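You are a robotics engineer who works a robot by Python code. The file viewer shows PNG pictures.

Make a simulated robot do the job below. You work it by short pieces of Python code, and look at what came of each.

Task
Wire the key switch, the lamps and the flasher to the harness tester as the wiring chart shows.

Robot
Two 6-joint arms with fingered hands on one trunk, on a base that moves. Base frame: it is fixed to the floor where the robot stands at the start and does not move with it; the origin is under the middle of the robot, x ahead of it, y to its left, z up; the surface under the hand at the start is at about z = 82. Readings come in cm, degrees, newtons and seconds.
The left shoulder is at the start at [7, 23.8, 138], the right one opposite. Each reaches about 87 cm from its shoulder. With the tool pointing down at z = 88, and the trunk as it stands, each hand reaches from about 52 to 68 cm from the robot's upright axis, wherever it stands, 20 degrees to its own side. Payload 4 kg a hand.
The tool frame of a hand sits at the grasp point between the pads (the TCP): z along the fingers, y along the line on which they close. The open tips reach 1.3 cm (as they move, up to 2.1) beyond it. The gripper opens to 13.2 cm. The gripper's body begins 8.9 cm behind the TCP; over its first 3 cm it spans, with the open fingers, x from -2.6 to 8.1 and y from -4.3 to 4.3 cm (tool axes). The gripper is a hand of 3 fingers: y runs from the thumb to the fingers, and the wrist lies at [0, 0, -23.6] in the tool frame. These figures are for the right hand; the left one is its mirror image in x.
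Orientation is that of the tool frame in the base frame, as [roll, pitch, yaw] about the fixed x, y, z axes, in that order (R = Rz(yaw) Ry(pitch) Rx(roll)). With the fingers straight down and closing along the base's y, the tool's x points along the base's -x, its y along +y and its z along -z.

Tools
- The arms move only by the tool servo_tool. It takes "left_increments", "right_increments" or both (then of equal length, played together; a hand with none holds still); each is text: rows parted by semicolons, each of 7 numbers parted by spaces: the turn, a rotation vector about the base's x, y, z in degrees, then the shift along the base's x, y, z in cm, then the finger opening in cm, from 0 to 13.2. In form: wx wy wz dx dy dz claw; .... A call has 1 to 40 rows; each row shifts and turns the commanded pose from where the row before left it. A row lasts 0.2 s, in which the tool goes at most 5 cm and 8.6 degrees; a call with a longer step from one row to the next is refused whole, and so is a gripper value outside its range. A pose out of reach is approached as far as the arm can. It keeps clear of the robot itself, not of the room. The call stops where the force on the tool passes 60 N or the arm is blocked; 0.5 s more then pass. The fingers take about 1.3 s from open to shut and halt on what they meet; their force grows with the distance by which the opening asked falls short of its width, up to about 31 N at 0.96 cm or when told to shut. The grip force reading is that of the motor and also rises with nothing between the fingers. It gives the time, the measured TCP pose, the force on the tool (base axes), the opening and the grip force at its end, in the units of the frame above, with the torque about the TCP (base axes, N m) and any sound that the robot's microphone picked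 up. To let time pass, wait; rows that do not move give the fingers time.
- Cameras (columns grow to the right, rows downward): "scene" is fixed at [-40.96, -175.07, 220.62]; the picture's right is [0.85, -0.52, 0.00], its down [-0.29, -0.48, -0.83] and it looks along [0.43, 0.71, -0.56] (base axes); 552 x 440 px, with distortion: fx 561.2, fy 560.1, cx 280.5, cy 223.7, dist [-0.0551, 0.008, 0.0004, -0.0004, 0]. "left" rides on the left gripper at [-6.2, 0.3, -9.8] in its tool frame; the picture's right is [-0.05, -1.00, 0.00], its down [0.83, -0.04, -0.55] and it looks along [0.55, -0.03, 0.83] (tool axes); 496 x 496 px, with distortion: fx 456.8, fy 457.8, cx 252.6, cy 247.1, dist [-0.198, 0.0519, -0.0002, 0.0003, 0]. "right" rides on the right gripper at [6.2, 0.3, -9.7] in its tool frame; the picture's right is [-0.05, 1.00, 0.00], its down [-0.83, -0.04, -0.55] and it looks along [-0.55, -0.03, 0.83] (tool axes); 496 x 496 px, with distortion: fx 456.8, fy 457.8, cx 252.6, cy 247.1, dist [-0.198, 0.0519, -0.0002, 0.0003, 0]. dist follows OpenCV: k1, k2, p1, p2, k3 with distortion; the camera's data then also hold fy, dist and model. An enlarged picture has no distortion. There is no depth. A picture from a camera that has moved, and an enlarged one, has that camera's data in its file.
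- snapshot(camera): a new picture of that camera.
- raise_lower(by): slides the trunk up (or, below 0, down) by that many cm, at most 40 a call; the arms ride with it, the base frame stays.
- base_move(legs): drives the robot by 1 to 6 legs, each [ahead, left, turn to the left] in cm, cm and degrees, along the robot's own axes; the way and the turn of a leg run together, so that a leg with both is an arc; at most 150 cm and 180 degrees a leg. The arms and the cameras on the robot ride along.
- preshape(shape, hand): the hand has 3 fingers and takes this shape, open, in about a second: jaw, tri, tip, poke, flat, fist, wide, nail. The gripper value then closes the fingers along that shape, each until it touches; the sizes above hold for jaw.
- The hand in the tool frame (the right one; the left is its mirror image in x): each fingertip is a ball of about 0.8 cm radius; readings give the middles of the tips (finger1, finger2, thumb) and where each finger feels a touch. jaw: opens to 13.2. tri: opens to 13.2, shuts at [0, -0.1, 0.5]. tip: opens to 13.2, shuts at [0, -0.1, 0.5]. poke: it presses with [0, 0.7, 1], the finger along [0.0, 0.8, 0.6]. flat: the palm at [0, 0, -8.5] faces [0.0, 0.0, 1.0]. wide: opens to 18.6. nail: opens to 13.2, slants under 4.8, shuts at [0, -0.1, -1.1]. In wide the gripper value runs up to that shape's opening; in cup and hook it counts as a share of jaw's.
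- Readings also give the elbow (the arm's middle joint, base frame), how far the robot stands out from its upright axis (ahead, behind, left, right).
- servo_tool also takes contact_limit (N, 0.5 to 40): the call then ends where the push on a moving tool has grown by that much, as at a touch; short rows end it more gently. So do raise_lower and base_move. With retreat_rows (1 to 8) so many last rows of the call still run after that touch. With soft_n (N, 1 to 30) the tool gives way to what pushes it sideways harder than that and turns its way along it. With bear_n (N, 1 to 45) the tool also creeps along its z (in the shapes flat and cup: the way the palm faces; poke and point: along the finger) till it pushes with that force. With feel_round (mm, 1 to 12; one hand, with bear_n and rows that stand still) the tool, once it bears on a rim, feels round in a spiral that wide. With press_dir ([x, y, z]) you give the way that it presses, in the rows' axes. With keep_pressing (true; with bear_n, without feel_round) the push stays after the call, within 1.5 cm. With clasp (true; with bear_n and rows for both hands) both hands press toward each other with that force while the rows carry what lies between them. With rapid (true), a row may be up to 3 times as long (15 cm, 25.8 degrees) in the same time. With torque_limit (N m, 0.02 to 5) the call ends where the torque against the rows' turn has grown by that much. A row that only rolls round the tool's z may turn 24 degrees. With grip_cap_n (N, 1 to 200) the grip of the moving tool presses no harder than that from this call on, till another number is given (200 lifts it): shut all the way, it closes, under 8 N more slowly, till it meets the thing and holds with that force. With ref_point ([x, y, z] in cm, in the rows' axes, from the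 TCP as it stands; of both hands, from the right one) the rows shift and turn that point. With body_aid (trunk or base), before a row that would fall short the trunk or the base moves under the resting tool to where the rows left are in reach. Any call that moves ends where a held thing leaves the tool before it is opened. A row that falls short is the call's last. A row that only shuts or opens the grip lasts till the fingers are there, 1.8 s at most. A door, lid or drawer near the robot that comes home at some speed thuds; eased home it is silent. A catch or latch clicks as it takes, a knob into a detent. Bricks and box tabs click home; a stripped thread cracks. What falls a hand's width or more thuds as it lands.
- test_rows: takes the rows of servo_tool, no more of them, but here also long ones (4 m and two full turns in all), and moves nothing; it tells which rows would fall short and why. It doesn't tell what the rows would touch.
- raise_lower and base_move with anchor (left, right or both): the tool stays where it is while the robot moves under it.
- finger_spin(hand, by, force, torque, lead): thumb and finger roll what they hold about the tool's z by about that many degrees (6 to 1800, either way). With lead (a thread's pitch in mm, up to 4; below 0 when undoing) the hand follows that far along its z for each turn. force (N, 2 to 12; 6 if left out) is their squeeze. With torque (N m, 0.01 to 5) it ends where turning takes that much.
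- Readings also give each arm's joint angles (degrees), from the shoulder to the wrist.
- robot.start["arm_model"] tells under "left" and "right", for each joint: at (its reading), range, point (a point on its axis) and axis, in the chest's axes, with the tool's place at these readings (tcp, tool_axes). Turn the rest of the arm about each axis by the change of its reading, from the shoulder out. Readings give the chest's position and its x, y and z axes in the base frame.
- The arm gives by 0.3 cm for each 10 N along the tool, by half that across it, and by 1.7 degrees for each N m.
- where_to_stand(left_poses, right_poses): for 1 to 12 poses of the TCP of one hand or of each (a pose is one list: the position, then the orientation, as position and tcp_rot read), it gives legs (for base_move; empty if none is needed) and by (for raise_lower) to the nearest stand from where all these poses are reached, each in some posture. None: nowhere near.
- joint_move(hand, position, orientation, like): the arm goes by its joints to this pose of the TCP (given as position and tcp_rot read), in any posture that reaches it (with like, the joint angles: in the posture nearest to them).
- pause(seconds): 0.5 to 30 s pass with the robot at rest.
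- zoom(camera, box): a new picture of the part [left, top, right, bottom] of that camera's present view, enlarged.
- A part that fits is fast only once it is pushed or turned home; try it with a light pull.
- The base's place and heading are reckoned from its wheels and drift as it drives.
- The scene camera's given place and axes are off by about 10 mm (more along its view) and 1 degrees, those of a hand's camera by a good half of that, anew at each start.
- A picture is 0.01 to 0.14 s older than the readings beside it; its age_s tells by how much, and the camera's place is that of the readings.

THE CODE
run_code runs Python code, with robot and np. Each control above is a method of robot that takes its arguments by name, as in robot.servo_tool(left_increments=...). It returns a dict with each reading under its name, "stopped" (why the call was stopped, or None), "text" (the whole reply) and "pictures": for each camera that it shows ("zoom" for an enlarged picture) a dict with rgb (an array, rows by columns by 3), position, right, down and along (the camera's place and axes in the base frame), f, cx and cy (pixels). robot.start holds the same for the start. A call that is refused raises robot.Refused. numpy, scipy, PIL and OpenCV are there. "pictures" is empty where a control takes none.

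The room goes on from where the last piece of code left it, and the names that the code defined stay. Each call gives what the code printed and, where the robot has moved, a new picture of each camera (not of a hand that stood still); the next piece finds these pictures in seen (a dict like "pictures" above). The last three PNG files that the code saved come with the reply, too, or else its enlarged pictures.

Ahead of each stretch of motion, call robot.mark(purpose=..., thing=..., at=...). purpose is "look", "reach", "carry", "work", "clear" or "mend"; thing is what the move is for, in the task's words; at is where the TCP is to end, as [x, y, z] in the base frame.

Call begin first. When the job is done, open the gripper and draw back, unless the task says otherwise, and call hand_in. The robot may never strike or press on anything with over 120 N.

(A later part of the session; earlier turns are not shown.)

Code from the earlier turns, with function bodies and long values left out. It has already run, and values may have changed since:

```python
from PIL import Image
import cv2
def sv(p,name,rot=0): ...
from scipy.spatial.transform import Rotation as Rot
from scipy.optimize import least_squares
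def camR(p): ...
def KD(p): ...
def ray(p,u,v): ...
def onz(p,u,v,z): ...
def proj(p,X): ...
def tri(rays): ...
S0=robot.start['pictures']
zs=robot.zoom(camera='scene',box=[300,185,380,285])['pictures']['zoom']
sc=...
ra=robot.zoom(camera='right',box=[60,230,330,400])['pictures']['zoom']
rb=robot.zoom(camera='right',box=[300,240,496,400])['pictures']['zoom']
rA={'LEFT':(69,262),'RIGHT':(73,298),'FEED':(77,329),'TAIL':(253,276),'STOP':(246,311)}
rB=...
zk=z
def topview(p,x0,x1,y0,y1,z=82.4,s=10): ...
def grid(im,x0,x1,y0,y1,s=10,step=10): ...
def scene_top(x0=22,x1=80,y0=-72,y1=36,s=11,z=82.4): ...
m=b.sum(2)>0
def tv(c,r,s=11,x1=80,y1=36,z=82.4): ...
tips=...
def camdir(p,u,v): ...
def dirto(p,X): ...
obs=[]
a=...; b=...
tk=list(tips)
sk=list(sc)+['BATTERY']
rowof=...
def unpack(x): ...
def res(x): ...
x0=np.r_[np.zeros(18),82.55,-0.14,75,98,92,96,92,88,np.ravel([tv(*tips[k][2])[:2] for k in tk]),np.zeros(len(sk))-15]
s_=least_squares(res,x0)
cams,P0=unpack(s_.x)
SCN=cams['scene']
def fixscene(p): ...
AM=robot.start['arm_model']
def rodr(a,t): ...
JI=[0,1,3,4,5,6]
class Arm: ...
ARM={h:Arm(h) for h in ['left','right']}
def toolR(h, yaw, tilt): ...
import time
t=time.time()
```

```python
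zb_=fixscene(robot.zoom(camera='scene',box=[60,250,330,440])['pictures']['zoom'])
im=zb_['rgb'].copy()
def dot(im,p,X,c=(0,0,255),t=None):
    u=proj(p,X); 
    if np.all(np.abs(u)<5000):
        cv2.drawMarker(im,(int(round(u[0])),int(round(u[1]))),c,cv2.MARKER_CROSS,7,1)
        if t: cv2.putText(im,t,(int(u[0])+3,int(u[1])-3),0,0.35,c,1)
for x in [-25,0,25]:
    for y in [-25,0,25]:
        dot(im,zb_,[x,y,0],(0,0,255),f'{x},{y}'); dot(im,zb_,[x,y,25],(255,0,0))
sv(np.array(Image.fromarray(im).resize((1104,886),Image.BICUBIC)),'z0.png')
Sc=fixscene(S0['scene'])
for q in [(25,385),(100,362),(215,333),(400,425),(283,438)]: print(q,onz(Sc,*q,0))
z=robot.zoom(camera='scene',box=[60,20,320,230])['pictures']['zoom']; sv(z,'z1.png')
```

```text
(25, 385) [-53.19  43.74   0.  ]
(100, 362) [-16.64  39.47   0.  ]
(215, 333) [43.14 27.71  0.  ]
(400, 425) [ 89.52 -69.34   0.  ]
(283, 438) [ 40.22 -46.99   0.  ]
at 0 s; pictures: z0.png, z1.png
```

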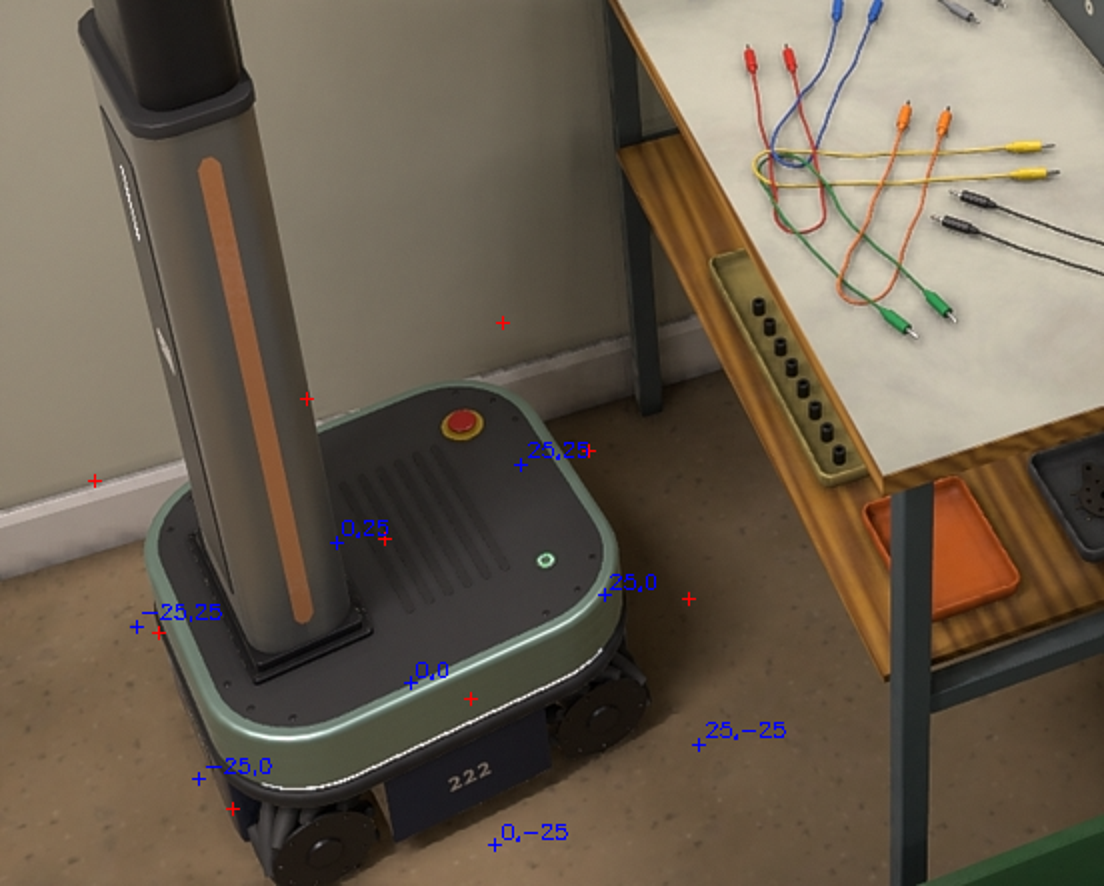

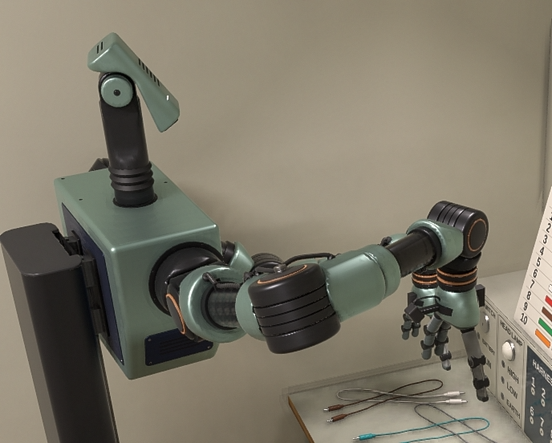

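```python
for h in ARM:
    p,R,ax,pt=ARM[h].fk(np.zeros(6)); print(h,ax.round(2),R.round(2))
def Rx(a): return rodr(np.array([1.,0,0]),np.radians(a))
def Ry(a): return rodr(np.array([0,1.,0]),np.radians(a))
def Rz(a): return rodr(np.array([0,0,1.]),np.radians(a))
Z={h:ARM[h].fk(np.zeros(6)) for h in ARM}
def aik(h,P,Rt,up=False):
    p0,R0,ax,pt=Z[h]; W=P-Rt[:,2]*23.63; S=pt[1]; v=W-S; r=np.linalg.norm(v)
    u=pt[2]-S; f=pt[4]-pt[2]; L1=np.linalg.norm(u);L2=np.linalg.norm(f)
    c=(r*r-L1*L1-L2*L2)/(2*L1*L2)
    if abs(c)>1: return []
    off=np.degrees(np.arctan2(u[0],-u[2])-np.arctan2(f[0],-f[2]))
    j4=np.degrees(np.arccos(c))+off
    w=u+Ry(-j4)@f; sg=-1 if h=='right' else 1
    s=sg*v[1]/-w[2]
    if abs(s)>1: return []
    j2=np.degrees(np.arcsin(s))
    if up: j2=180-j2
    w2=Rx(sg*j2)@w
    j1=np.degrees(np.arctan2(v[0],-v[2])-np.arctan2(w2[0],-w2[2])); j1=(j1+180)%360-180
    R3=Ry(-j1)@Rx(sg*j2)@Ry(-j4)
    M=R3.T@Rt@R0.T
    a5,a6,a7=np.round(ax[3]),np.round(ax[4]),np.round(ax[5])
    e=Rot.from_matrix(M).as_euler('ZYZ' if abs(a6[1])>.5 else 'ZXZ',degrees=True)
    out=[]
    for ee in (e,np.array([e[0]+180,-e[1],e[2]+180])):
        q=np.r_[j1,j2,j4,ee[0]*a5[2],ee[1]*a6.sum(),ee[2]*a7[2]]; q=(q+180)%360-180; out.append(q)
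    return out
P=P0['10']-np.array([1.5,0,0])-np.array([0.43,-0.29,125]); print(aik('right',P,toolR('right',-8.3,25)))
P=P0['BATTERY']-np.array([1.5,0,0])-np.array([0.43,-0.29,125]); print(aik('left',P,toolR('left',-8.3,25)))
YAW=-8.31; TN=Rz(YAW)  # table frame -> world
def T2W(d,t,z): return TN@np.array([d,t,z],float)
def W2T(X): return TN.T@np.array(X,float)
rears={'brown1':(201,360),'brown2':(239,371),'teal1':(350,353),'teal2':(393,364),'blue1':(517,301),'blue2':(537,270),'red1':(552,428),'red2':(574,390),'grey1':(538,132),'grey2':(548,175),
'orange1':(724,343),'orange2':(753,311),'yellow1':(805,265),'yellow2':(843,287),'black1':(880,324),'black2':(903,362),'green1':(945,452),'green2':(945,503),'white1':(284,140),'white2':(314,151)}
P0['white1']=tv(302,87); P0['white2']=tv(339,101)
PL={}
for k,v in rears.items():
    r=tv(*v); d=P0[k]-r; d[2]=0; d/=np.linalg.norm(d); c=P0[k]-2.9*d
    PL[k]=(c,np.degrees(np.arctan2(d[1],d[0]))); print(k,c,W2T(c),round(PL[k][1]))
P0['RUN']=P0['BATTERY']-[0,0,4]
```

```text
left [[ 0. -1.  0.]
 [ 1.  0.  0.]
 [ 0. -1.  0.]
 [-0.  0.  1.]
 [-0. -1.  0.]
 [-0.  0.  1.]] [[ 0.  1.  0.]
 [ 1. -0. -0.]
 [-0.  0. -1.]]
right [[ 0. -1.  0.]
 [-1. -0. -0.]
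 [ 0. -1.  0.]
 [ 0. -0. -1.]
 [ 0. -1.  0.]
 [ 0. -0. -1.]] [[-0.  1.  0.]
 [ 1.  0. -0.]
 [-0.  0. -1.]]
[array([ 38.29,   9.25,  69.65,   5.4 , -83.35, -85.26]), array([  38.29,    9.25,   69.65, -174.6 ,   83.35,   94.74])]
[array([ 57.51, -10.08,  44.78,  -5.25, -77.55, -90.95]), array([ 57.51, -10.08,  44.78, 174.75,  77.55,  89.05])]
brown1 [45.15 18.03 82.35] [42.07 24.37 82.35] 172
brown2 [44.1  14.18 82.35] [41.58 20.4  82.35] -178
teal1 [45.74  4.72 82.35] [44.57 11.28 82.35] 166
teal2 [44.73  0.84 82.35] [44.14  7.3  82.35] 165
blue1 [53.88 -8.97 82.35] [54.61 -1.09 82.35] 58
blue2 [ 57.11 -11.05  82.35] [58.1  -2.68 82.35] 47
red1 [ 41.86 -12.11  82.35] [43.17 -5.93 82.35] 70
red2 [ 45.31 -14.    82.35] [46.86 -7.3  82.35] 71
grey1 [ 68.41 -14.76  82.35] [69.83 -4.72 82.35] -77
grey2 [ 64.49 -15.66  82.35] [66.07 -6.17 82.35] -78
orange1 [ 50.34 -28.02  82.35] [ 53.86 -20.45  82.35] 50
orange2 [ 53.2  -30.78  82.35] [ 57.09 -22.77  82.35] 49
yellow1 [ 57.77 -37.85  82.35] [ 62.64 -29.11  82.35] -20
yellow2 [ 55.88 -41.37  82.35] [ 61.28 -32.86  82.35] -20
black1 [ 49.57 -42.05  82.35] [ 55.13 -34.44  82.35] 117
black2 [ 46.13 -44.19  82.35] [ 52.04 -37.06  82.35] 117
green1 [ 39.01 -51.66  82.35] [ 46.07 -45.48  82.35] -87
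green2 [ 34.66 -51.58  82.35] [ 41.75 -46.03  82.35] -77
white1 [69.34  9.48 82.4 ] [67.25 19.4  82.4 ] -19
white2 [68.22  6.48 82.4 ] [66.57 16.27 82.4 ] -27
at 0 s; pictures: none, as the robot has not moved
```

```python
NV=T2W(1,0,0)
def tochest(base,ch,P,R):
    Rb=Rz(base[2]); return Rb.T@(P-np.array([base[0],base[1],0]))-np.array([0.37,0.07,ch]),Rb.T@R
def score(h,base,ch,P,R,br=0):
    p,r=tochest(base,ch,P,R); best=-50;bq=None
    for q in aik(h,p,r):
        if (q[4]<0)!=(br==0) and br is not None: continue
        rg=ARM[h].rg.copy(); rg[2,0]=20
        m=np.minimum(q-rg[:,0],rg[:,1]-q); m[1]*=1.5
        m=min(m.min(),abs(q[4])-5)
        if m>best: best=m;bq=q
    return best,bq
def targets(h,tilt=25):
    T={k:(P0[k]-1.5*NV,toolR(h,YAW,tilt)) for k in ['BATTERY','RUN','HIGH','EARTH','1','6','8','5','10','LEFT','FEED','TAIL','STOP']}
    for k in PL:
        if k.endswith('1'): T[k]=(PL[k][0],toolR(h,PL[k][1],tilt))
    return T
out=[]
import itertools
t0=time.time()
for h,ts,hs in [('right',range(-30,6,5),range(0,51,10)),('left',range(-45,-9,5),range(-50,1,10))]:
    T=targets(h); out=[]
    for d,t,hd in itertools.product([0,5,10,15,20],ts,hs):
        b=T2W(d,t,0); b[2]=YAW+hd
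        s={k:max(score(h,b,ch,*v,br=None)[0] for ch in (118,128,138,148)) for k,v in T.items()}
        out.append((sum(v>=4 for v in s.values()),d,t,hd,[k for k,v in s.items() if v<4]))
    out.sort(key=lambda a:-a[0]); print(h,time.time()-t0)
    for o in out[:14]: print(o)
```

```text
right 8.353770732879639
(np.int64(23), 0, -10, 50, [])
(np.int64(23), 0, -5, 40, [])
(np.int64(23), 0, -5, 50, [])
(np.int64(23), 0, 0, 40, [])
(np.int64(23), 0, 5, 30, [])
(np.int64(23), 5, -15, 50, [])
(np.int64(23), 5, -5, 40, [])
(np.int64(23), 5, 0, 40, [])
(np.int64(23), 5, 5, 30, [])
(np.int64(23), 5, 5, 40, [])
(np.int64(23), 10, 5, 30, [])
(np.int64(23), 10, 5, 40, [])
(np.int64(22), 0, 0, 30, ['brown1'])
(np.int64(22), 0, 0, 50, ['STOP'])
left 16.908234357833862
(np.int64(23), 0, -30, -30, [])
(np.int64(23), 0, -30, -20, [])
(np.int64(23), 0, -20, -30, [])
(np.int64(23), 0, -15, -40, [])
(np.int64(23), 5, -40, -20, [])
(np.int64(23), 5, -40, -10, [])
(np.int64(23), 5, -35, -20, [])
(np.int64(23), 5, -30, -30, [])
(np.int64(23), 5, -30, -20, [])
(np.int64(23), 5, -25, -40, [])
(np.int64(23), 5, -25, -30, [])
(np.int64(23), 5, -20, -40, [])
(np.int64(23), 5, -10, -40, [])
(np.int64(23), 10, -45, -20, [])
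at 0 s; pictures: none, as the robot has not moved
```

```python
h='left'; T=targets(h,27)
CH=np.arange(112,150,4)
out=[]
for d,t,hd in itertools.product([0,4,8,12],[-35,-30,-25,-20],[-15,-22,-30,-37]):
    b=T2W(d,t,0); b[2]=YAW+hd
    M=np.array([[score(h,b,ch,*v,br=0)[0] for ch in CH] for k,v in T.items()])
    ok=M>=4
    out.append((int(ok.any(1).sum()),int(ok.sum(0).max()),int(ok.sum()),d,t,hd,CH[ok.sum(0).argmax()],[k for k,o in zip(T,ok) if not o.any()],M))
out.sort(key=lambda a:(-a[0]-a[1],-a[2]))
for o in out[:12]: print(o[:-1])
print(CH)
for k,m in zip(T,out[0][-1]): print(k.ljust(8),m.round().astype(int))
z=robot.zoom(camera='scene',box=[295,95,405,225])['pictures']['zoom']
src=np.float32([[183,28],[371,175],[282,432],[115,260]]); dst=np.float32([[0,0],[600,0],[600,700],[0,700]])
sv(cv2.warpPerspective(z['rgb'],cv2.getPerspectiveTransform(src,dst),(600,700),flags=cv2.INTER_CUBIC),'z0.png')
z=robot.zoom(camera='scene',box=[235,255,305,320])['pictures']['zoom']; sv(np.array(Image.fromarray(z['rgb']).resize((1104,886),Image.BICUBIC)),'z1.png')
```

```text
(23, 22, 169, 0, -30, -22, np.int64(132), [])
(23, 22, 161, 4, -30, -22, np.int64(132), [])
(23, 22, 152, 0, -25, -30, np.int64(136), [])
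(23, 22, 148, 0, -30, -30, np.int64(136), [])
(23, 22, 143, 4, -25, -30, np.int64(140), [])
(23, 22, 142, 8, -35, -22, np.int64(136), [])
(23, 22, 141, 8, -30, -22, np.int64(136), [])
(23, 22, 136, 4, -30, -30, np.int64(140), [])
(23, 22, 125, 8, -30, -30, np.int64(144), [])
(23, 22, 114, 12, -30, -30, np.int64(148), [])
(23, 21, 167, 0, -35, -22, np.int64(128), [])
(23, 21, 163, 4, -35, -15, np.int64(128), [])
[112 116 120 124 128 132 136 140 144 148]
BATTERY  [ 34  39  38  35  31  26  17  -1 -50 -50]
RUN      [ 39  38  35  31  26  17  -1 -50 -50 -50]
HIGH     [29 36 40 44 47 51 48 41 32 20]
EARTH    [ 41  44  48  51  47  41  32  20 -50 -50]
1        [ 9 15 20 25 30 35 41 46 50 41]
6        [19 24 29 34 39 45 51 44 34 19]
8        [11 16 22 27 33 40 46 45 35 22]
5        [ 1  6 11 16 21 27 34 40 47 38]
10       [ 9 14 20 26 32 39 45 40 30 13]
LEFT     [ 6 10 15 20 26 32 35 35 35 24]
FEED     [ 15  20  26  32  35  35  35  24   3 -50]
TAIL     [ 13  13  14  14  15  15  16  12 -50 -50]
STOP     [ 13  14  14  15  15  16  12 -50 -50 -50]
brown1   [-50 -50 -50 -50  29  24  25  12 -50 -50]
teal1    [-50 -50 -50  20  15  14  15  19  24   8]
blue1    [-11  -6   0   6  12  18  25  32  39  46]
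red1     [-30 -22 -13  -5   2   9  16  23  30  37]
grey1    [ 23  25  21  17  12   6  -2 -50 -50 -50]
orange1  [-5  0  5 10 15 20 21 23 24 25]
yellow1  [ 8 15 22 28 30 30 31 31 32 31]
black1   [-22 -16 -11  -4   3   7 -50 -50 -50 -50]
green1   [-20 -16 -12  -8  -3   1   5   8  11  14]
white1   [-50 -50 -50  37  40  34  23   3 -50 -50]
at 0 s; pictures: z0.png, z1.png
```

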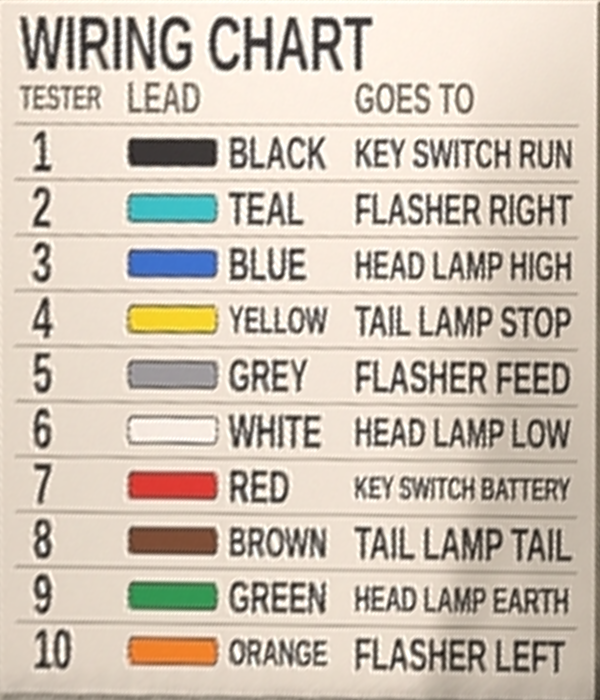

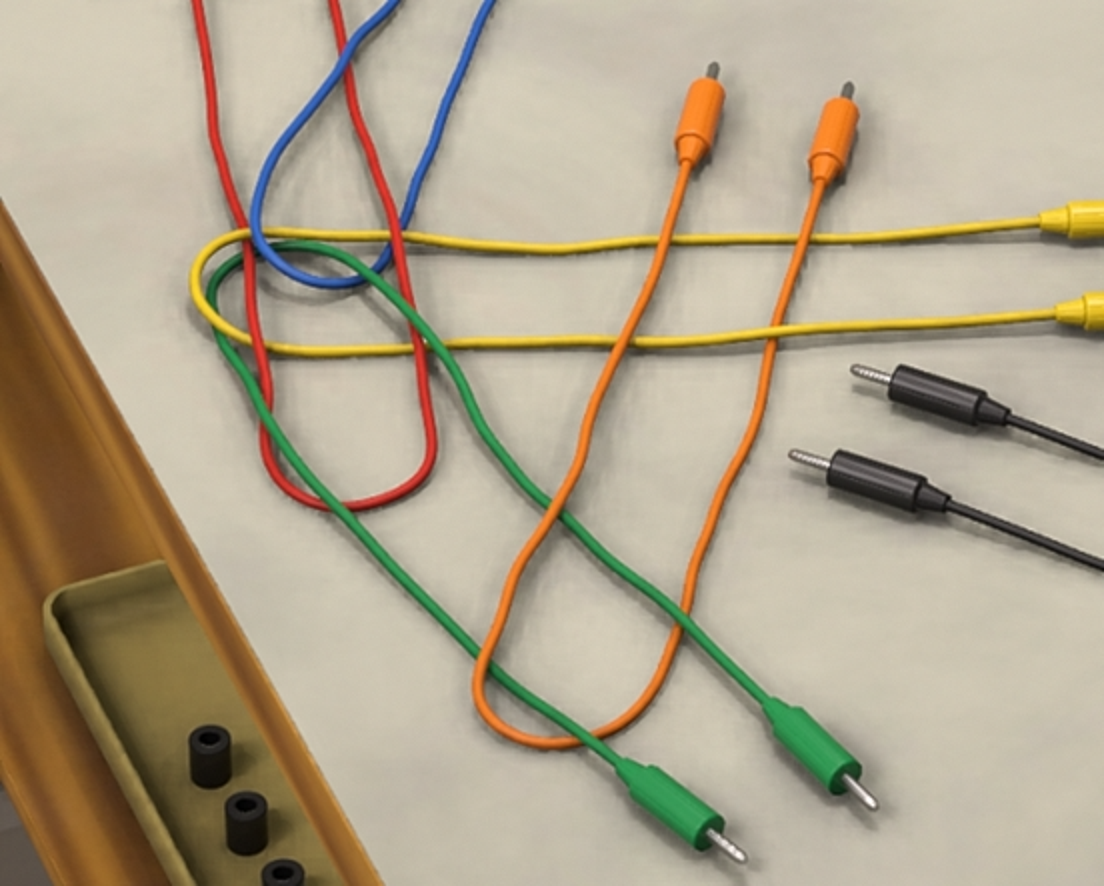

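```python
h='left'; T=targets(h,26)
for k in PL:
    T[k]=(PL[k][0],toolR(h,PL[k][1],26))
    T[k+'u']=(PL[k][0]+[0,0,4],toolR(h,PL[k][1],26))
out=[]
for d,t,hd,ch in itertools.product([-6,-3,0,3],[-36,-32,-28],[-18,-22,-26,-30],[128,131,134,138]):
    b=T2W(d,t,0); b[2]=YAW+hd
    M=np.array([score(h,b,ch,*v,br=0)[0] for k,v in T.items()])
    out.append((int((M>=3).sum()),round(float(np.minimum(M,10).mean()),2),d,t,hd,ch,[(k,int(m)) for k,m in zip(T,M) if m<3]))
out.sort(key=lambda a:(-a[0],-a[1]))
for o in out[:10]: print(o)
```

```text
(50, 8.73, 3, -32, -26, 138, [('grey1', 0), ('green2', -4), ('green2u', -11)])
(50, 7.76, 0, -32, -30, 138, [('BATTERY', 0), ('RUN', -50), ('grey1', -5)])
(50, 7.68, 3, -28, -30, 138, [('brown2u', -50), ('green2', -6), ('green2u', -12)])
(49, 9.05, 0, -28, -30, 138, [('grey1', 2), ('black1', -3), ('green2', 0), ('green2u', -4)])
(49, 8.51, 3, -28, -26, 138, [('green1', 2), ('green1u', -1), ('green2', -11), ('green2u', -18)])
(48, 8.91, 3, -32, -30, 138, [('grey1', 1), ('black1u', 1), ('black2u', 0), ('green2', 1), ('green2u', -4)])
(48, 8.21, 3, -32, -22, 138, [('RUN', 0), ('grey1', -1), ('green1u', 0), ('green2', -9), ('green2u', -17)])
(48, 7.48, -3, -28, -30, 134, [('RUN', 0), ('black1', -6), ('brown2u', -50), ('green2', 2), ('green2u', -1)])
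(48, 7.24, 3, -32, -18, 134, [('green1', -6), ('black2u', 1), ('green1u', -11), ('green2', -22), ('green2u', -32)])
(48, 6.8, -3, -32, -30, 134, [('BATTERY', -50), ('RUN', -50), ('grey1', -4), ('black1u', 2), ('black2u', 0)])
at 0 s; pictures: none, as the robot has not moved
```

```python
ST=dict(robot.start)
def upd(r):
    global ST
    ST.update({k:v for k,v in r.items() if k!='pictures'}); return r
def brief(r,h='left'):
    print('t',r['clock'],'stop',r['stopped'],'| pos',r[h+'_position'],'T',W2T(r[h+'_position']),'rot',r[h+'_tcp_rot'],'F',r[h+'_force'],'M',r[h+'_torque'],'gap',r[h+'_finger_gap'],'gf',r[h+'_gripper_force'])
    print('   q',r[h+'_joint angles'],'chest',r['chest position'],'tips',r[h+'_fingertips'], {k:v for k,v in r.items() if 'touch' in k or 'sound' in k or 'heard' in k})
goal=T2W(0,-30,0)[:2]-np.array([0.06,-0.36]); phi=YAW-28-0.1
v=Rz(-phi/2)[:2,:2]@goal/np.sinc(np.radians(phi/2)/np.pi)
print(v,phi)
e=Rz(YAW-28)@np.array([61.7,6.5,98.6])+T2W(0,-30,0)
robot.mark(purpose='reach',thing='orange lead',at=list(e.round(1)))
r=upd(robot.base_move(legs=[[round(v[0],1),round(v[1],1),round(phi,1)]]))
print(r['text'])
```

```text
[  5.07 -29.73] -36.410000000000004
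clock: 2.8
left_position: [49.01, -60.83, 98.56]
left_tcp_rot: [179.9, -0.1, 143.4]
left_force: [-0.2, 0.3, -0.3]
left_torque: [-0.01, -0.02, -0.04]
left_finger_gap: 13.18
left_gripper_force: 0.1
left_shape: jaw
left_fingertips: [[-1.23, 7.45, 0.47], [1.24, 7.36, 0.51], [-0.02, -7.5, 0.45]]
left_joint angles: [45.7, -19.3, 0.0, 54.6, -13.6, -101.6, 101.4]
left_elbow: [28.3, -36.23, 118.96]
right_position: [0.91, -86.89, 126.08]
right_tcp_rot: [179.9, 0.0, 143.3]
right_force: [-0.2, -0.1, -0.6]
right_torque: [0.03, 0.04, 0.02]
right_finger_gap: 13.2
right_gripper_force: 0.1
right_shape: jaw
right_fingertips: [[1.18, 7.43, 0.49], [-1.23, 7.41, 0.48], [-0.01, -7.42, 0.33]]
right_joint angles: [7.3, 112.1, 0.0, 115.8, -66.9, 87.2, 113.8]
right_elbow: [-29.26, -76.55, 150.44]
trunk travel left (down, up): [-82.5, 11.5]
robot x, y, heading: [-4.54, -28.68, -36.4]
stands out: [70.5, 26.7, 30.5, 61.4]
chest position: [-4.0, -29.24, 137.87]
chest axes: [[0.8022, -0.5971, -0.0024], [0.5971, 0.8022, 0.002], [0.0008, -0.003, 1.0]]
at 3 s; pictures: scene, right, left
```

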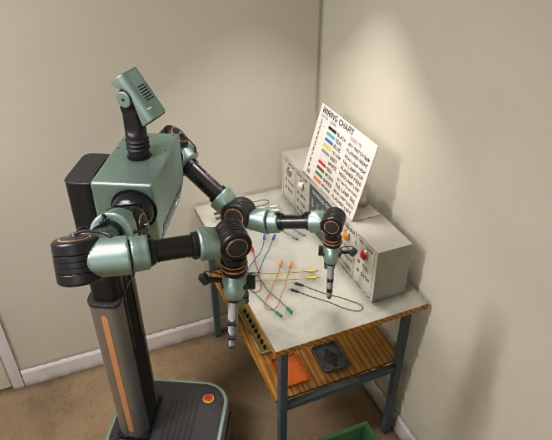

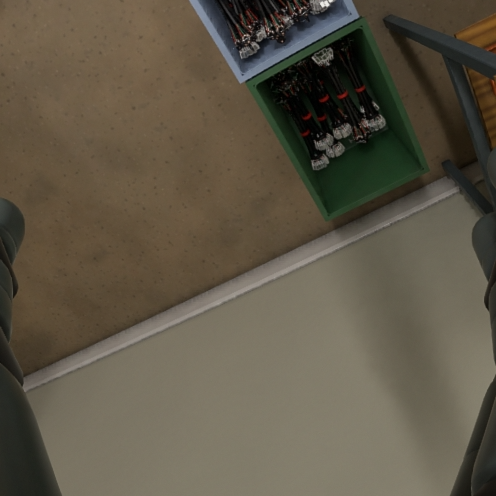

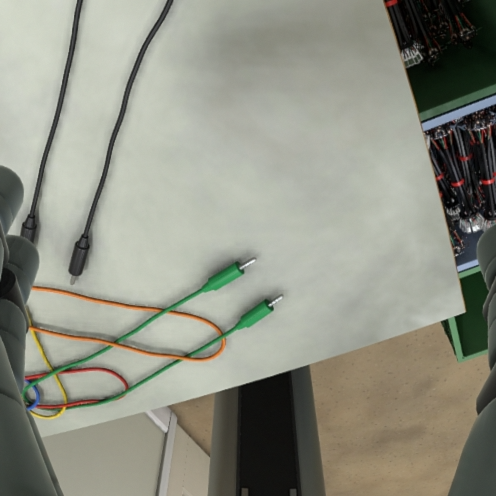

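```python
def eul(R): return Rot.from_matrix(R).as_euler('xyz',degrees=True)
def getR(r,h='left'): return Rot.from_euler('xyz',r[h+'_tcp_rot'],degrees=True).as_matrix()
def getP(r,h='left'): return np.array(r[h+'_position'],float)
def chestRP(r):
    M=np.array(r['chest axes']); 
    Rc=M if abs(np.degrees(np.arctan2(M[1,0],M[0,0]))-r['robot x, y, heading'][2])<2 else M.T
    return Rc,np.array(r['chest position'])
def qof(h,P,R,dz=0):
    Rc,pc=chestRP(ST); return aik(h,Rc.T@(P-pc-[0,0,dz]),Rc.T@R)
print(qof('left',getP(ST),getR(ST)))
z=TN@np.array([np.cos(np.radians(27)),np.sin(np.radians(27)),-0.25]); z/=np.linalg.norm(z)
x=np.cross(z,[0,0,1.]); x/=np.linalg.norm(x); Rr=np.array([x,np.cross(z,x),z]).T
Pr=T2W(31,-90,104)
qs=qof('right',Pr,Rr); print(qs,Pr,eul(Rr))
A=ARM['right']; Rc,pc=chestRP(ST)
q0=np.array(ST['right_joint angles'])[JI]
for q1 in qs:
  print('--')
  for s in np.linspace(0,1,6):
    p,R,ax,pt=A.fk(q0+(q1-q0)*s); print(W2T(Rc@p+pc),W2T(Rc@pt[2]+pc))
LV=[seen['left'],S0['left']]
zg=robot.zoom(camera='left',box=[190,235,300,345])['pictures']['zoom']
zbk=robot.zoom(camera='left',box=[10,195,120,305])['pictures']['zoom']
```

```text
[array([  46.6 ,  -19.33,   52.51,  -13.2 , -100.49,  101.93]), array([ 46.6 , -19.33,  52.51, 166.8 , 100.49, -78.07])]
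[array([ 10.72,  44.75,  64.44, 122.08, -71.8 ,  86.19]), array([ 10.72,  44.75,  64.44, -57.92,  71.8 , -93.81])] [ 17.67 -93.54 104.  ] [-104.04    0.    -71.31]
--
[ 13.36 -85.45 126.26] [-17.91 -80.23 150.23]
[ 29.32 -80.9  135.52] [-18.09 -82.39 143.06]
[ 33.24 -97.82 145.91] [-17.27 -83.11 135.66]
[  28.24 -115.97  131.84] [-15.47 -82.36 128.44]
[  27.78 -109.87  108.23] [-12.82 -80.17 121.79]
[ 30.94 -90.1  104.08] [ -9.46 -76.66 116.09]
--
[ 13.36 -85.45 126.26] [-17.91 -80.23 150.23]
[ 17.56 -87.56 124.14] [-18.09 -82.39 143.06]
[ 21.19 -89.75 121.21] [-17.27 -83.11 135.66]
[ 24.43 -91.44 116.93] [-15.47 -82.36 128.44]
[ 27.59 -91.85 111.15] [-12.82 -80.17 121.79]
[ 30.94 -90.09 104.1 ] [ -9.46 -76.66 116.09]
at 3 s; pictures: 035_zoom.png, 036_zoom.png
```

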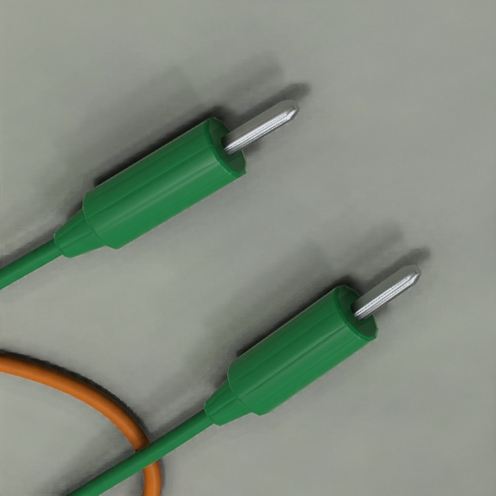

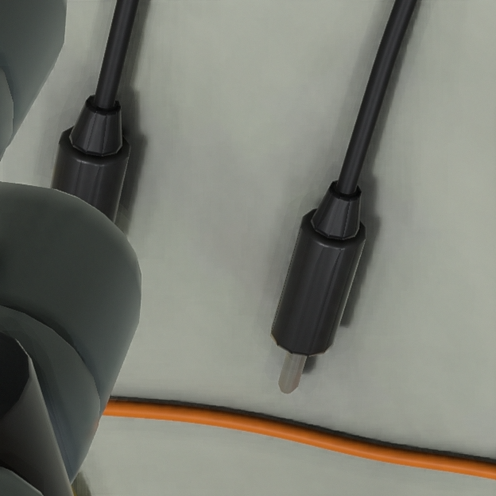

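```python
G_zg=zg
robot.mark(purpose='clear',thing='idle right arm',at=list(Pr.round(1)))
q=qs[1]
r=upd(robot.joint_move(hand='right',position=list(Pr.round(2)),orientation=list(eul(Rr).round(2)),like=[q[0],q[1],0,q[2],q[3],q[4],q[5]]))
brief(r,'right')
robot.mark(purpose='reach',thing='orange lead',at=[53.2,-30.8,82.6])
r=upd(robot.preshape(shape='nail',hand='left'))
print(r['text'])
sv(robot.zoom(camera='scene',box=[290,220,370,310])['pictures']['zoom'],'z0.png')
```

```text
t 8.7 stop None | pos [17.55, -93.73, 103.95] T [ 30.91 -90.21 103.95] rot [-104.1, -0.1, -71.4] F [-1.8, 1.0, 0.6] M [-0.02, 0.01, 0.0] gap 13.2 gf 0.1
   q [9.7, 45.0, 0.0, 65.5, -57.6, 71.1, -93.7] chest [-3.89, -29.07, 138.21] tips [[1.18, 7.43, 0.49], [-1.23, 7.41, 0.48], [-0.01, -7.42, 0.33]] {}
clock: 9.6
left_position: [49.05, -60.78, 98.54]
left_tcp_rot: [179.9, -0.1, 143.4]
left_force: [-0.2, -0.2, 0.4]
left_torque: [0.01, -0.01, -0.03]
left_finger_gap: 13.18
left_gripper_force: 0.1
left_shape: nail
left_fingertips: [[-1.23, 7.45, 0.47], [1.24, 7.36, 0.51], [-0.02, -7.5, 0.45]]
left_joint angles: [45.6, -19.3, 0.0, 54.3, -13.6, -101.2, 101.4]
left_elbow: [28.19, -36.53, 119.11]
right_position: [17.73, -93.37, 103.99]
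right_tcp_rot: [-104.1, -0.1, -71.4]
right_force: [0.4, 0.3, -0.4]
right_torque: [0.01, 0.0, -0.01]
right_finger_gap: 13.2
right_gripper_force: 0.2
right_shape: jaw
right_fingertips: [[1.18, 7.43, 0.49], [-1.23, 7.41, 0.48], [-0.01, -7.42, 0.33]]
right_joint angles: [9.5, 45.1, 0.0, 65.9, -57.4, 70.9, -93.7]
right_elbow: [-20.71, -74.44, 116.52]
trunk travel left (down, up): [-82.5, 11.5]
robot x, y, heading: [-4.53, -28.66, -36.4]
stands out: [70.5, 26.7, 30.5, 63.4]
chest position: [-3.89, -29.06, 138.21]
chest axes: [[0.8023, -0.5969, -0.0027], [0.5969, 0.8023, 0.0015], [0.0013, -0.0028, 1.0]]
at 10 s; pictures: scene, right, z0.png
```

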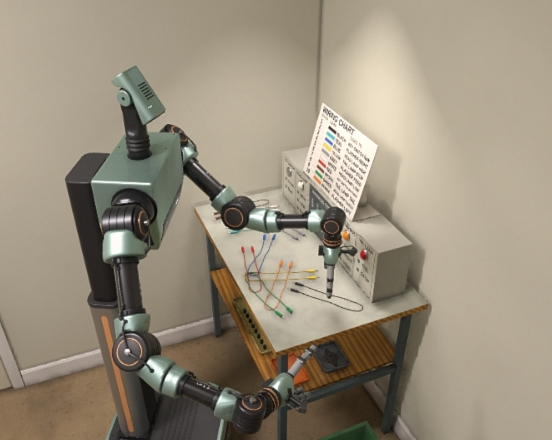

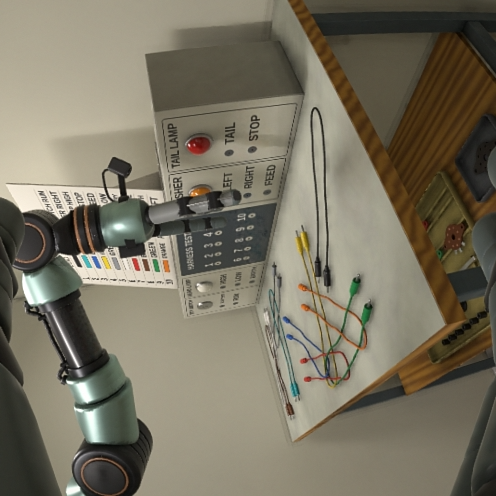

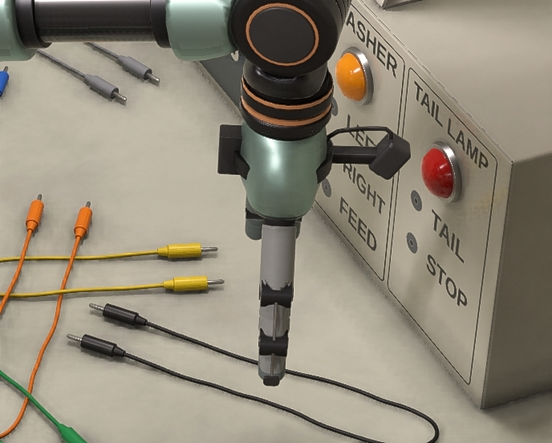

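```python
from scipy.interpolate import PchipInterpolator
from scipy.ndimage import gaussian_filter1d
R00=toolR('left',0,0)
def mkR(yaw,tilt,roll=0): return Rz(yaw)@Rx(roll)@Ry(-tilt)@R00
assert np.allclose(mkR(30,20),toolR('left',30,20))
def ytr(R):
    e=Rot.from_matrix(R@R00.T).as_euler('ZXY',degrees=True); y=e[0]
    if y<-125: y+=360
    return np.array([y,-e[2],e[1]])
def cur(): return np.r_[getP(ST),ytr(getR(ST))]
GAP=[13.2]
def mkpath(wps,v=3.5,w=8.0,acc=3,rnd=1.5,start=None):
    # wps: [x,y,z,yaw,tilt,roll,gap]; rounded polyline, trapezoid speed
    W=np.array([np.r_[cur() if start is None else start,GAP[0]]]+[np.array(a,float) for a in wps])
    def cost(A,B):
        ang=np.degrees(Rot.from_matrix(mkR(*B[3:6])@mkR(*A[3:6]).T).magnitude()); ang=max(ang,abs(B[3]-A[3]))
        return max(np.linalg.norm(B[:3]-A[:3])/v,ang/w,1e-3)
    s=np.r_[0,np.cumsum([cost(W[i],W[i+1]) for i in range(len(W)-1)])]
    n=400; ss=np.linspace(0,s[-1],n); D=np.array([np.interp(ss,s,W[:,j]) for j in range(7)]).T
    if len(W)>2:
        sg=min(rnd/v/2,0.4*np.diff(s).min()+0.05)/(s[-1]/n); k=min(int(4*sg)+1,n-1)
        E=np.r_[2*D[0]-D[k:0:-1],D,2*D[-1]-D[-2:-k-2:-1]]; D=gaussian_filter1d(E,sg,axis=0)[k:-k]
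    N=int(np.ceil(s[-1]+min(acc,2*np.sqrt(s[-1])))); N=max(N,2)
    a=min(acc,N/2); tt=np.arange(N)+0.5; sp=np.minimum(1,np.minimum(tt/a,(N-tt)/a)); u=np.r_[0,np.cumsum(sp)]/sp.sum()*s[-1]
    Q=np.array([np.interp(u,ss,D[:,j]) for j in range(7)]).T; Q[0]=W[0];Q[-1]=W[-1]
    return Q
def rows(Q):
    out=[]
    for A,B in zip(Q[:-1],Q[1:]):
        w=np.degrees(Rot.from_matrix(mkR(*B[3:6])@mkR(*A[3:6]).T).as_rotvec())
        out.append(' '.join(f'{x:.4f}' for x in np.r_[w,B[:3]-A[:3],np.clip(B[6],0,13.2)]))
    return out
def check(Q,dz=0,show=False):
    worst=99;wi=None
    for i,A in enumerate(Q):
        qs=[q for q in qof('left',A[:3],mkR(*A[3:6]),dz) if q[4]<0]
        if not qs: m=-99;q=None
        else: q=qs[0]; m=ARM['left'].margin(q)
        if show: print(i,A,None if q is None else q.round())
        if m<worst: worst=m;wi=(i,None if q is None else q.round())
    return round(float(worst),1),wi
def go(wps,hold=0,v=3.5,w=7.8,acc=3,rnd=1.5,test=False,**kw):
    Q=mkpath(wps,v,w,acc,rnd); Q=np.r_[Q,np.repeat(Q[-1:],hold,0)]; rs=rows(Q)
    print('rows',len(rs),'margin',check(Q))
    if test:
        print(robot.test_rows(left_increments=';'.join(rs[:40]))['text']); return Q
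    for i in range(0,len(rs),40):
        r=upd(robot.servo_tool(left_increments=';'.join(rs[i:i+40]),**kw))
        if r['stopped']: break
    GAP[0]=Q[-1,6]; brief(r); print('   ytr',ytr(getR(r)),'err',cur()-Q[-1,:6])
    return r
def hv(yaw): return np.array([np.cos(np.radians(yaw)),np.sin(np.radians(yaw)),0])
print(cur())
c,y=PL['orange2']
Q=go([np.r_[c-2.5*hv(y)+[0,0,7],y,26,0,2.6]],test=True)
z=robot.zoom(camera='right',box=[10,140,260,300])['pictures']['zoom']; sv(z,'z0.png',-1)
z=robot.zoom(camera='right',box=[160,190,300,330])['pictures']['zoom']; sv(z,'z1.png',-1)
```

```text
[ 49.05 -60.78  98.54 143.4    0.1   -0.1 ]
rows 16 margin (3.6, (0, array([  47.,  -19.,   52.,  -13., -100.,  102.])))
every row is in reach
left fingertips at the last pose, as now bent (base frame): [[56.5, -38.1, 88.5], [57.9, -36.4, 89.6], [46.0, -27.4, 89.2]]
at 10 s; pictures: scene, z0.png, z1.png
```

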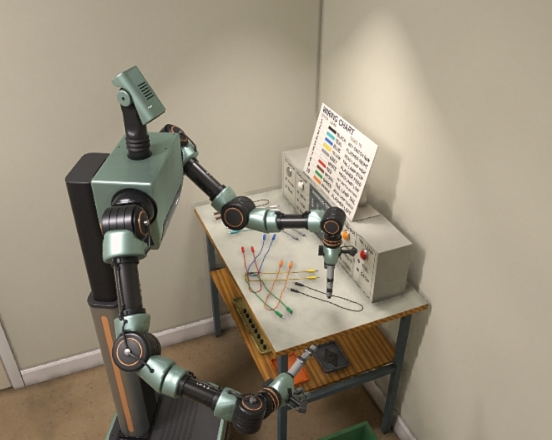

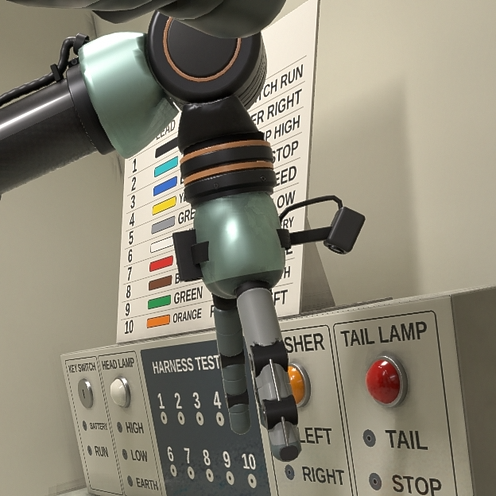

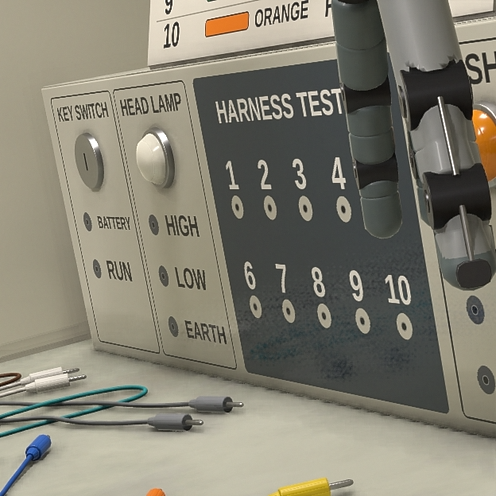

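```python
r=go([np.r_[c-2.5*hv(y)+[0,0,7],y,26,0,2.6]])
print(r['text'])
```

```text
rows 16 margin (3.6, (0, array([  47.,  -19.,   52.,  -13., -100.,  102.])))
t 14.0 stop None | pos [51.52, -32.34, 89.5] T [ 55.65 -24.55  89.5 ] rot [-179.8, -25.9, 48.5] F [0.5, 0.3, 0.6] M [-0.01, 0.03, 0.03] gap 2.51 gf 0.0
   q [7.9, -6.4, 0.0, 94.4, -32.6, -98.9, -10.1] chest [-4.0, -29.21, 138.21] tips [[-1.18, 2.13, -1.09], [1.17, 2.13, -1.08], [-0.06, -2.25, -1.23]] {}
   ytr [48.59 25.9   0.18] err [-0.03  0.32  0.15 -0.06 -0.1   0.18]
clock: 14.0
left_position: [51.52, -32.34, 89.5]
left_tcp_rot: [-179.8, -25.9, 48.5]
left_force: [0.5, 0.3, 0.6]
left_torque: [-0.01, 0.03, 0.03]
left_finger_gap: 2.51
left_gripper_force: 0.0
left_shape: nail
left_fingertips: [[-1.18, 2.13, -1.09], [1.17, 2.13, -1.08], [-0.06, -2.25, -1.23]]
left_joint angles: [7.9, -6.4, 0.0, 94.4, -32.6, -98.9, -10.1]
left_elbow: [19.31, -21.16, 107.02]
right_position: [17.73, -93.39, 103.94]
right_tcp_rot: [-104.1, -0.1, -71.4]
right_force: [0.4, -0.1, -0.6]
right_torque: [-0.03, 0.02, -0.01]
right_finger_gap: 13.2
right_gripper_force: 0.0
right_shape: jaw
right_fingertips: [[1.18, 7.43, 0.49], [-1.23, 7.41, 0.48], [-0.01, -7.42, 0.33]]
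right_joint angles: [9.8, 44.9, 0.0, 65.4, -57.7, 71.1, -93.7]
right_elbow: [-21.06, -74.26, 116.42]
left joints allow a turn about the tool's z of: [160.0, -180.0]
trunk travel left (down, up): [-82.5, 11.5]
robot x, y, heading: [-4.53, -28.66, -36.3]
stands out: [58.6, 26.7, 31.9, 63.4]
chest position: [-4.0, -29.21, 138.21]
chest axes: [[0.8023, -0.5969, -0.0021], [0.5969, 0.8023, 0.0011], [0.001, -0.0022, 1.0]]
at 14 s; pictures: scene, left
```

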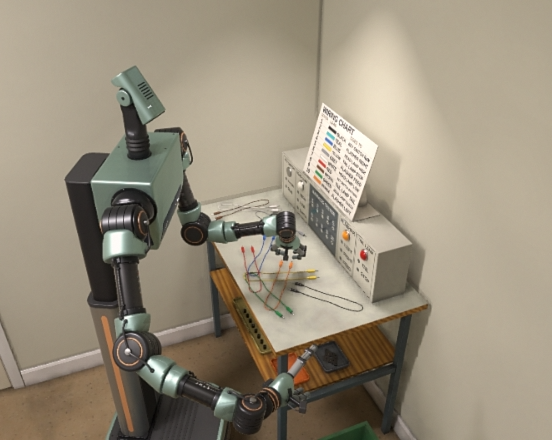

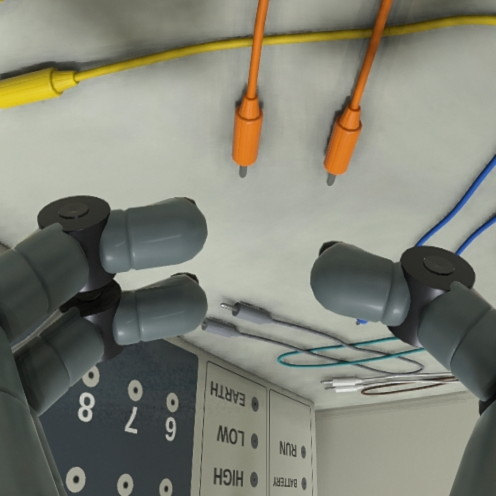

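```python
def zoom(cam,box):
    p=robot.zoom(camera=cam,box=[int(round(b)) for b in box])['pictures']['zoom']; p['P']=getP(ST);p['R']=getR(ST); return p
def zat(cam,X,half):
    p=robot.snapshot(camera=cam)['pictures'][cam]
    if cam=='scene': p=fixscene(p)
    u=proj(p,X); z=zoom(cam,[max(u[0]-half,0),max(u[1]-half,0),min(u[0]+half,p['rgb'].shape[1]),min(u[1]+half,p['rgb'].shape[0])])
    return fixscene(z) if cam=='scene' else z
V1=dict(seen['left']); V1['P']=getP(ST);V1['R']=getR(ST)
V1a=zoom('left',[50,355,200,496]); V1b=zoom('left',[215,385,325,496]); V1c=zoom('left',[215,80,385,200]); V1d=zoom('left',[130,180,380,350])
sv(V1d,'z0.png',2)
sv(zat('right',getP(ST)+[0,0,4],50),'z1.png',-1)
sv(np.hstack([V1a['rgb'],V1b['rgb'],V1c['rgb']]),'z2.png')
```

```text
at 14 s; pictures: z0.png, z1.png, z2.png
```

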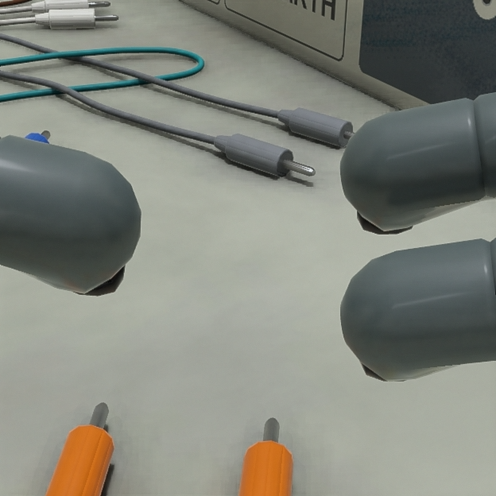

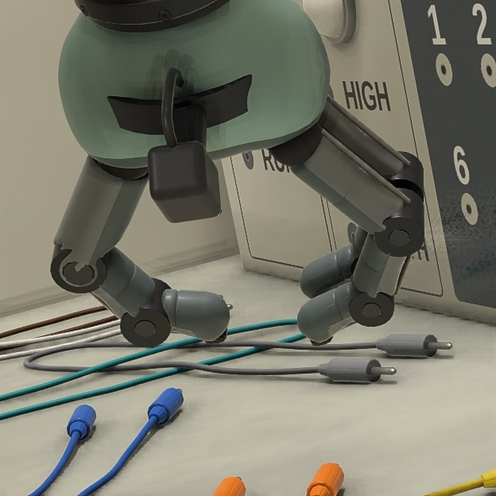

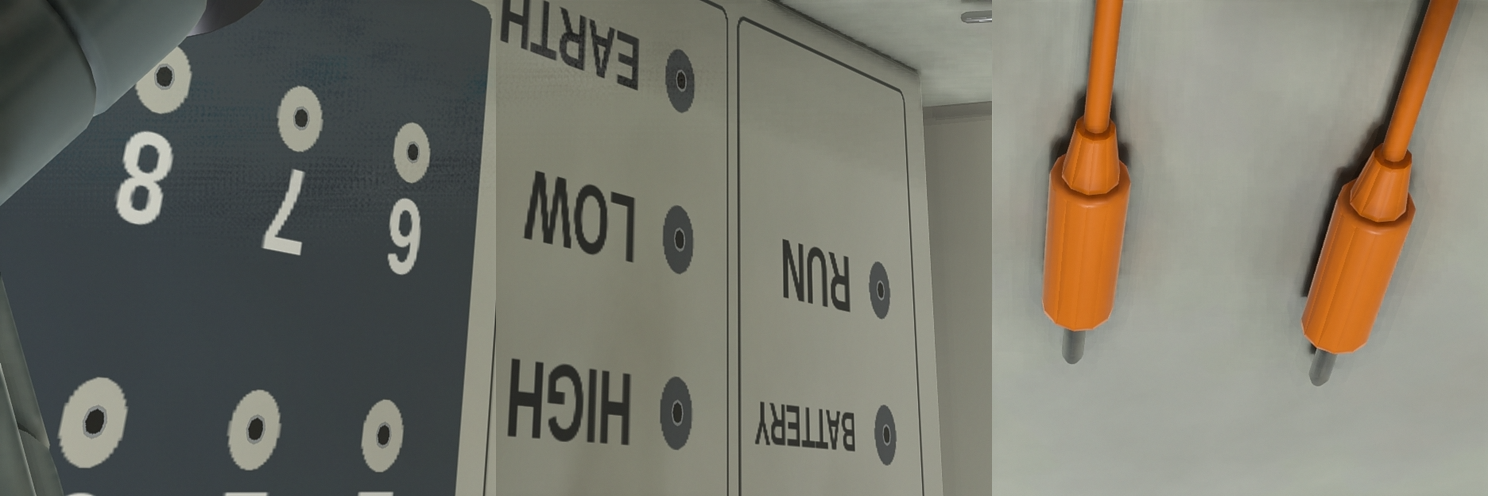

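```python
def up(a,k=2): return cv2.resize(a,None,fx=k,fy=k,interpolation=cv2.INTER_CUBIC)
def circ3(p,X,r,n=40):
    o=np.array(p['position']); d=X-o; L=np.linalg.norm(d); d/=L
    a=np.cross(d,[0.3,0.2,1]);a/=np.linalg.norm(a);b=np.cross(d,a)
    rr=r*np.sqrt(1-(r/L)**2); c=X-d*r*r/L
    return proj(p,[c+rr*(a*np.cos(t)+b*np.sin(t)) for t in np.linspace(0,2*np.pi,n)])
def poly(im,uv,k=2,c=(255,0,0),closed=False):
    cv2.polylines(im,[np.round(((np.array(uv)+.5)*k-.5)*8).astype(np.int32)],closed,c,1,cv2.LINE_AA,3)
im=up(V1d['rgb'])
for t in ST['left_fingertips']:
    X=getP(ST)+getR(ST)@np.array(t); poly(im,circ3(V1d,X,0.8))
sv(im,'z0.png')
print(getR(ST).T@(V1['position']-getP(ST)),getR(ST).T@camR(V1))
for k in ['1','2','3','6','7','8']: print(k,proj(V1a,P0[k]))
for k in ['EARTH','LOW','HIGH','RUN','BATTERY']: print(k,proj(V1b,P0[k]))
print(proj(V1c,P0['orange2']),proj(V1c,P0['orange1']))
RV=[zoom('right',b) for b in ([190,180,280,270],[185,245,275,335],[190,110,290,210])]
sv(np.hstack([z['rgb'] for z in RV]),'z1.png')
```

```text
[-6.26  0.54 -9.79] [[-0.05  0.83  0.55]
 [-1.   -0.04 -0.03]
 [-0.   -0.55  0.83]]
1 [401.44 428.01]
2 [270.61 421.46]
3 [106.88 413.28]
6 [429.6  140.69]
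7 [315.13 105.36]
8 [176.5   62.57]
EARTH [215.59  67.74]
LOW [214.5 227.1]
HIGH [209.75 402.82]
RUN [416.05 279.47]
BATTERY [422.71 426.12]
[ 97.87 315.14] [354.86 334.95]
at 14 s; pictures: z0.png, z1.png
```

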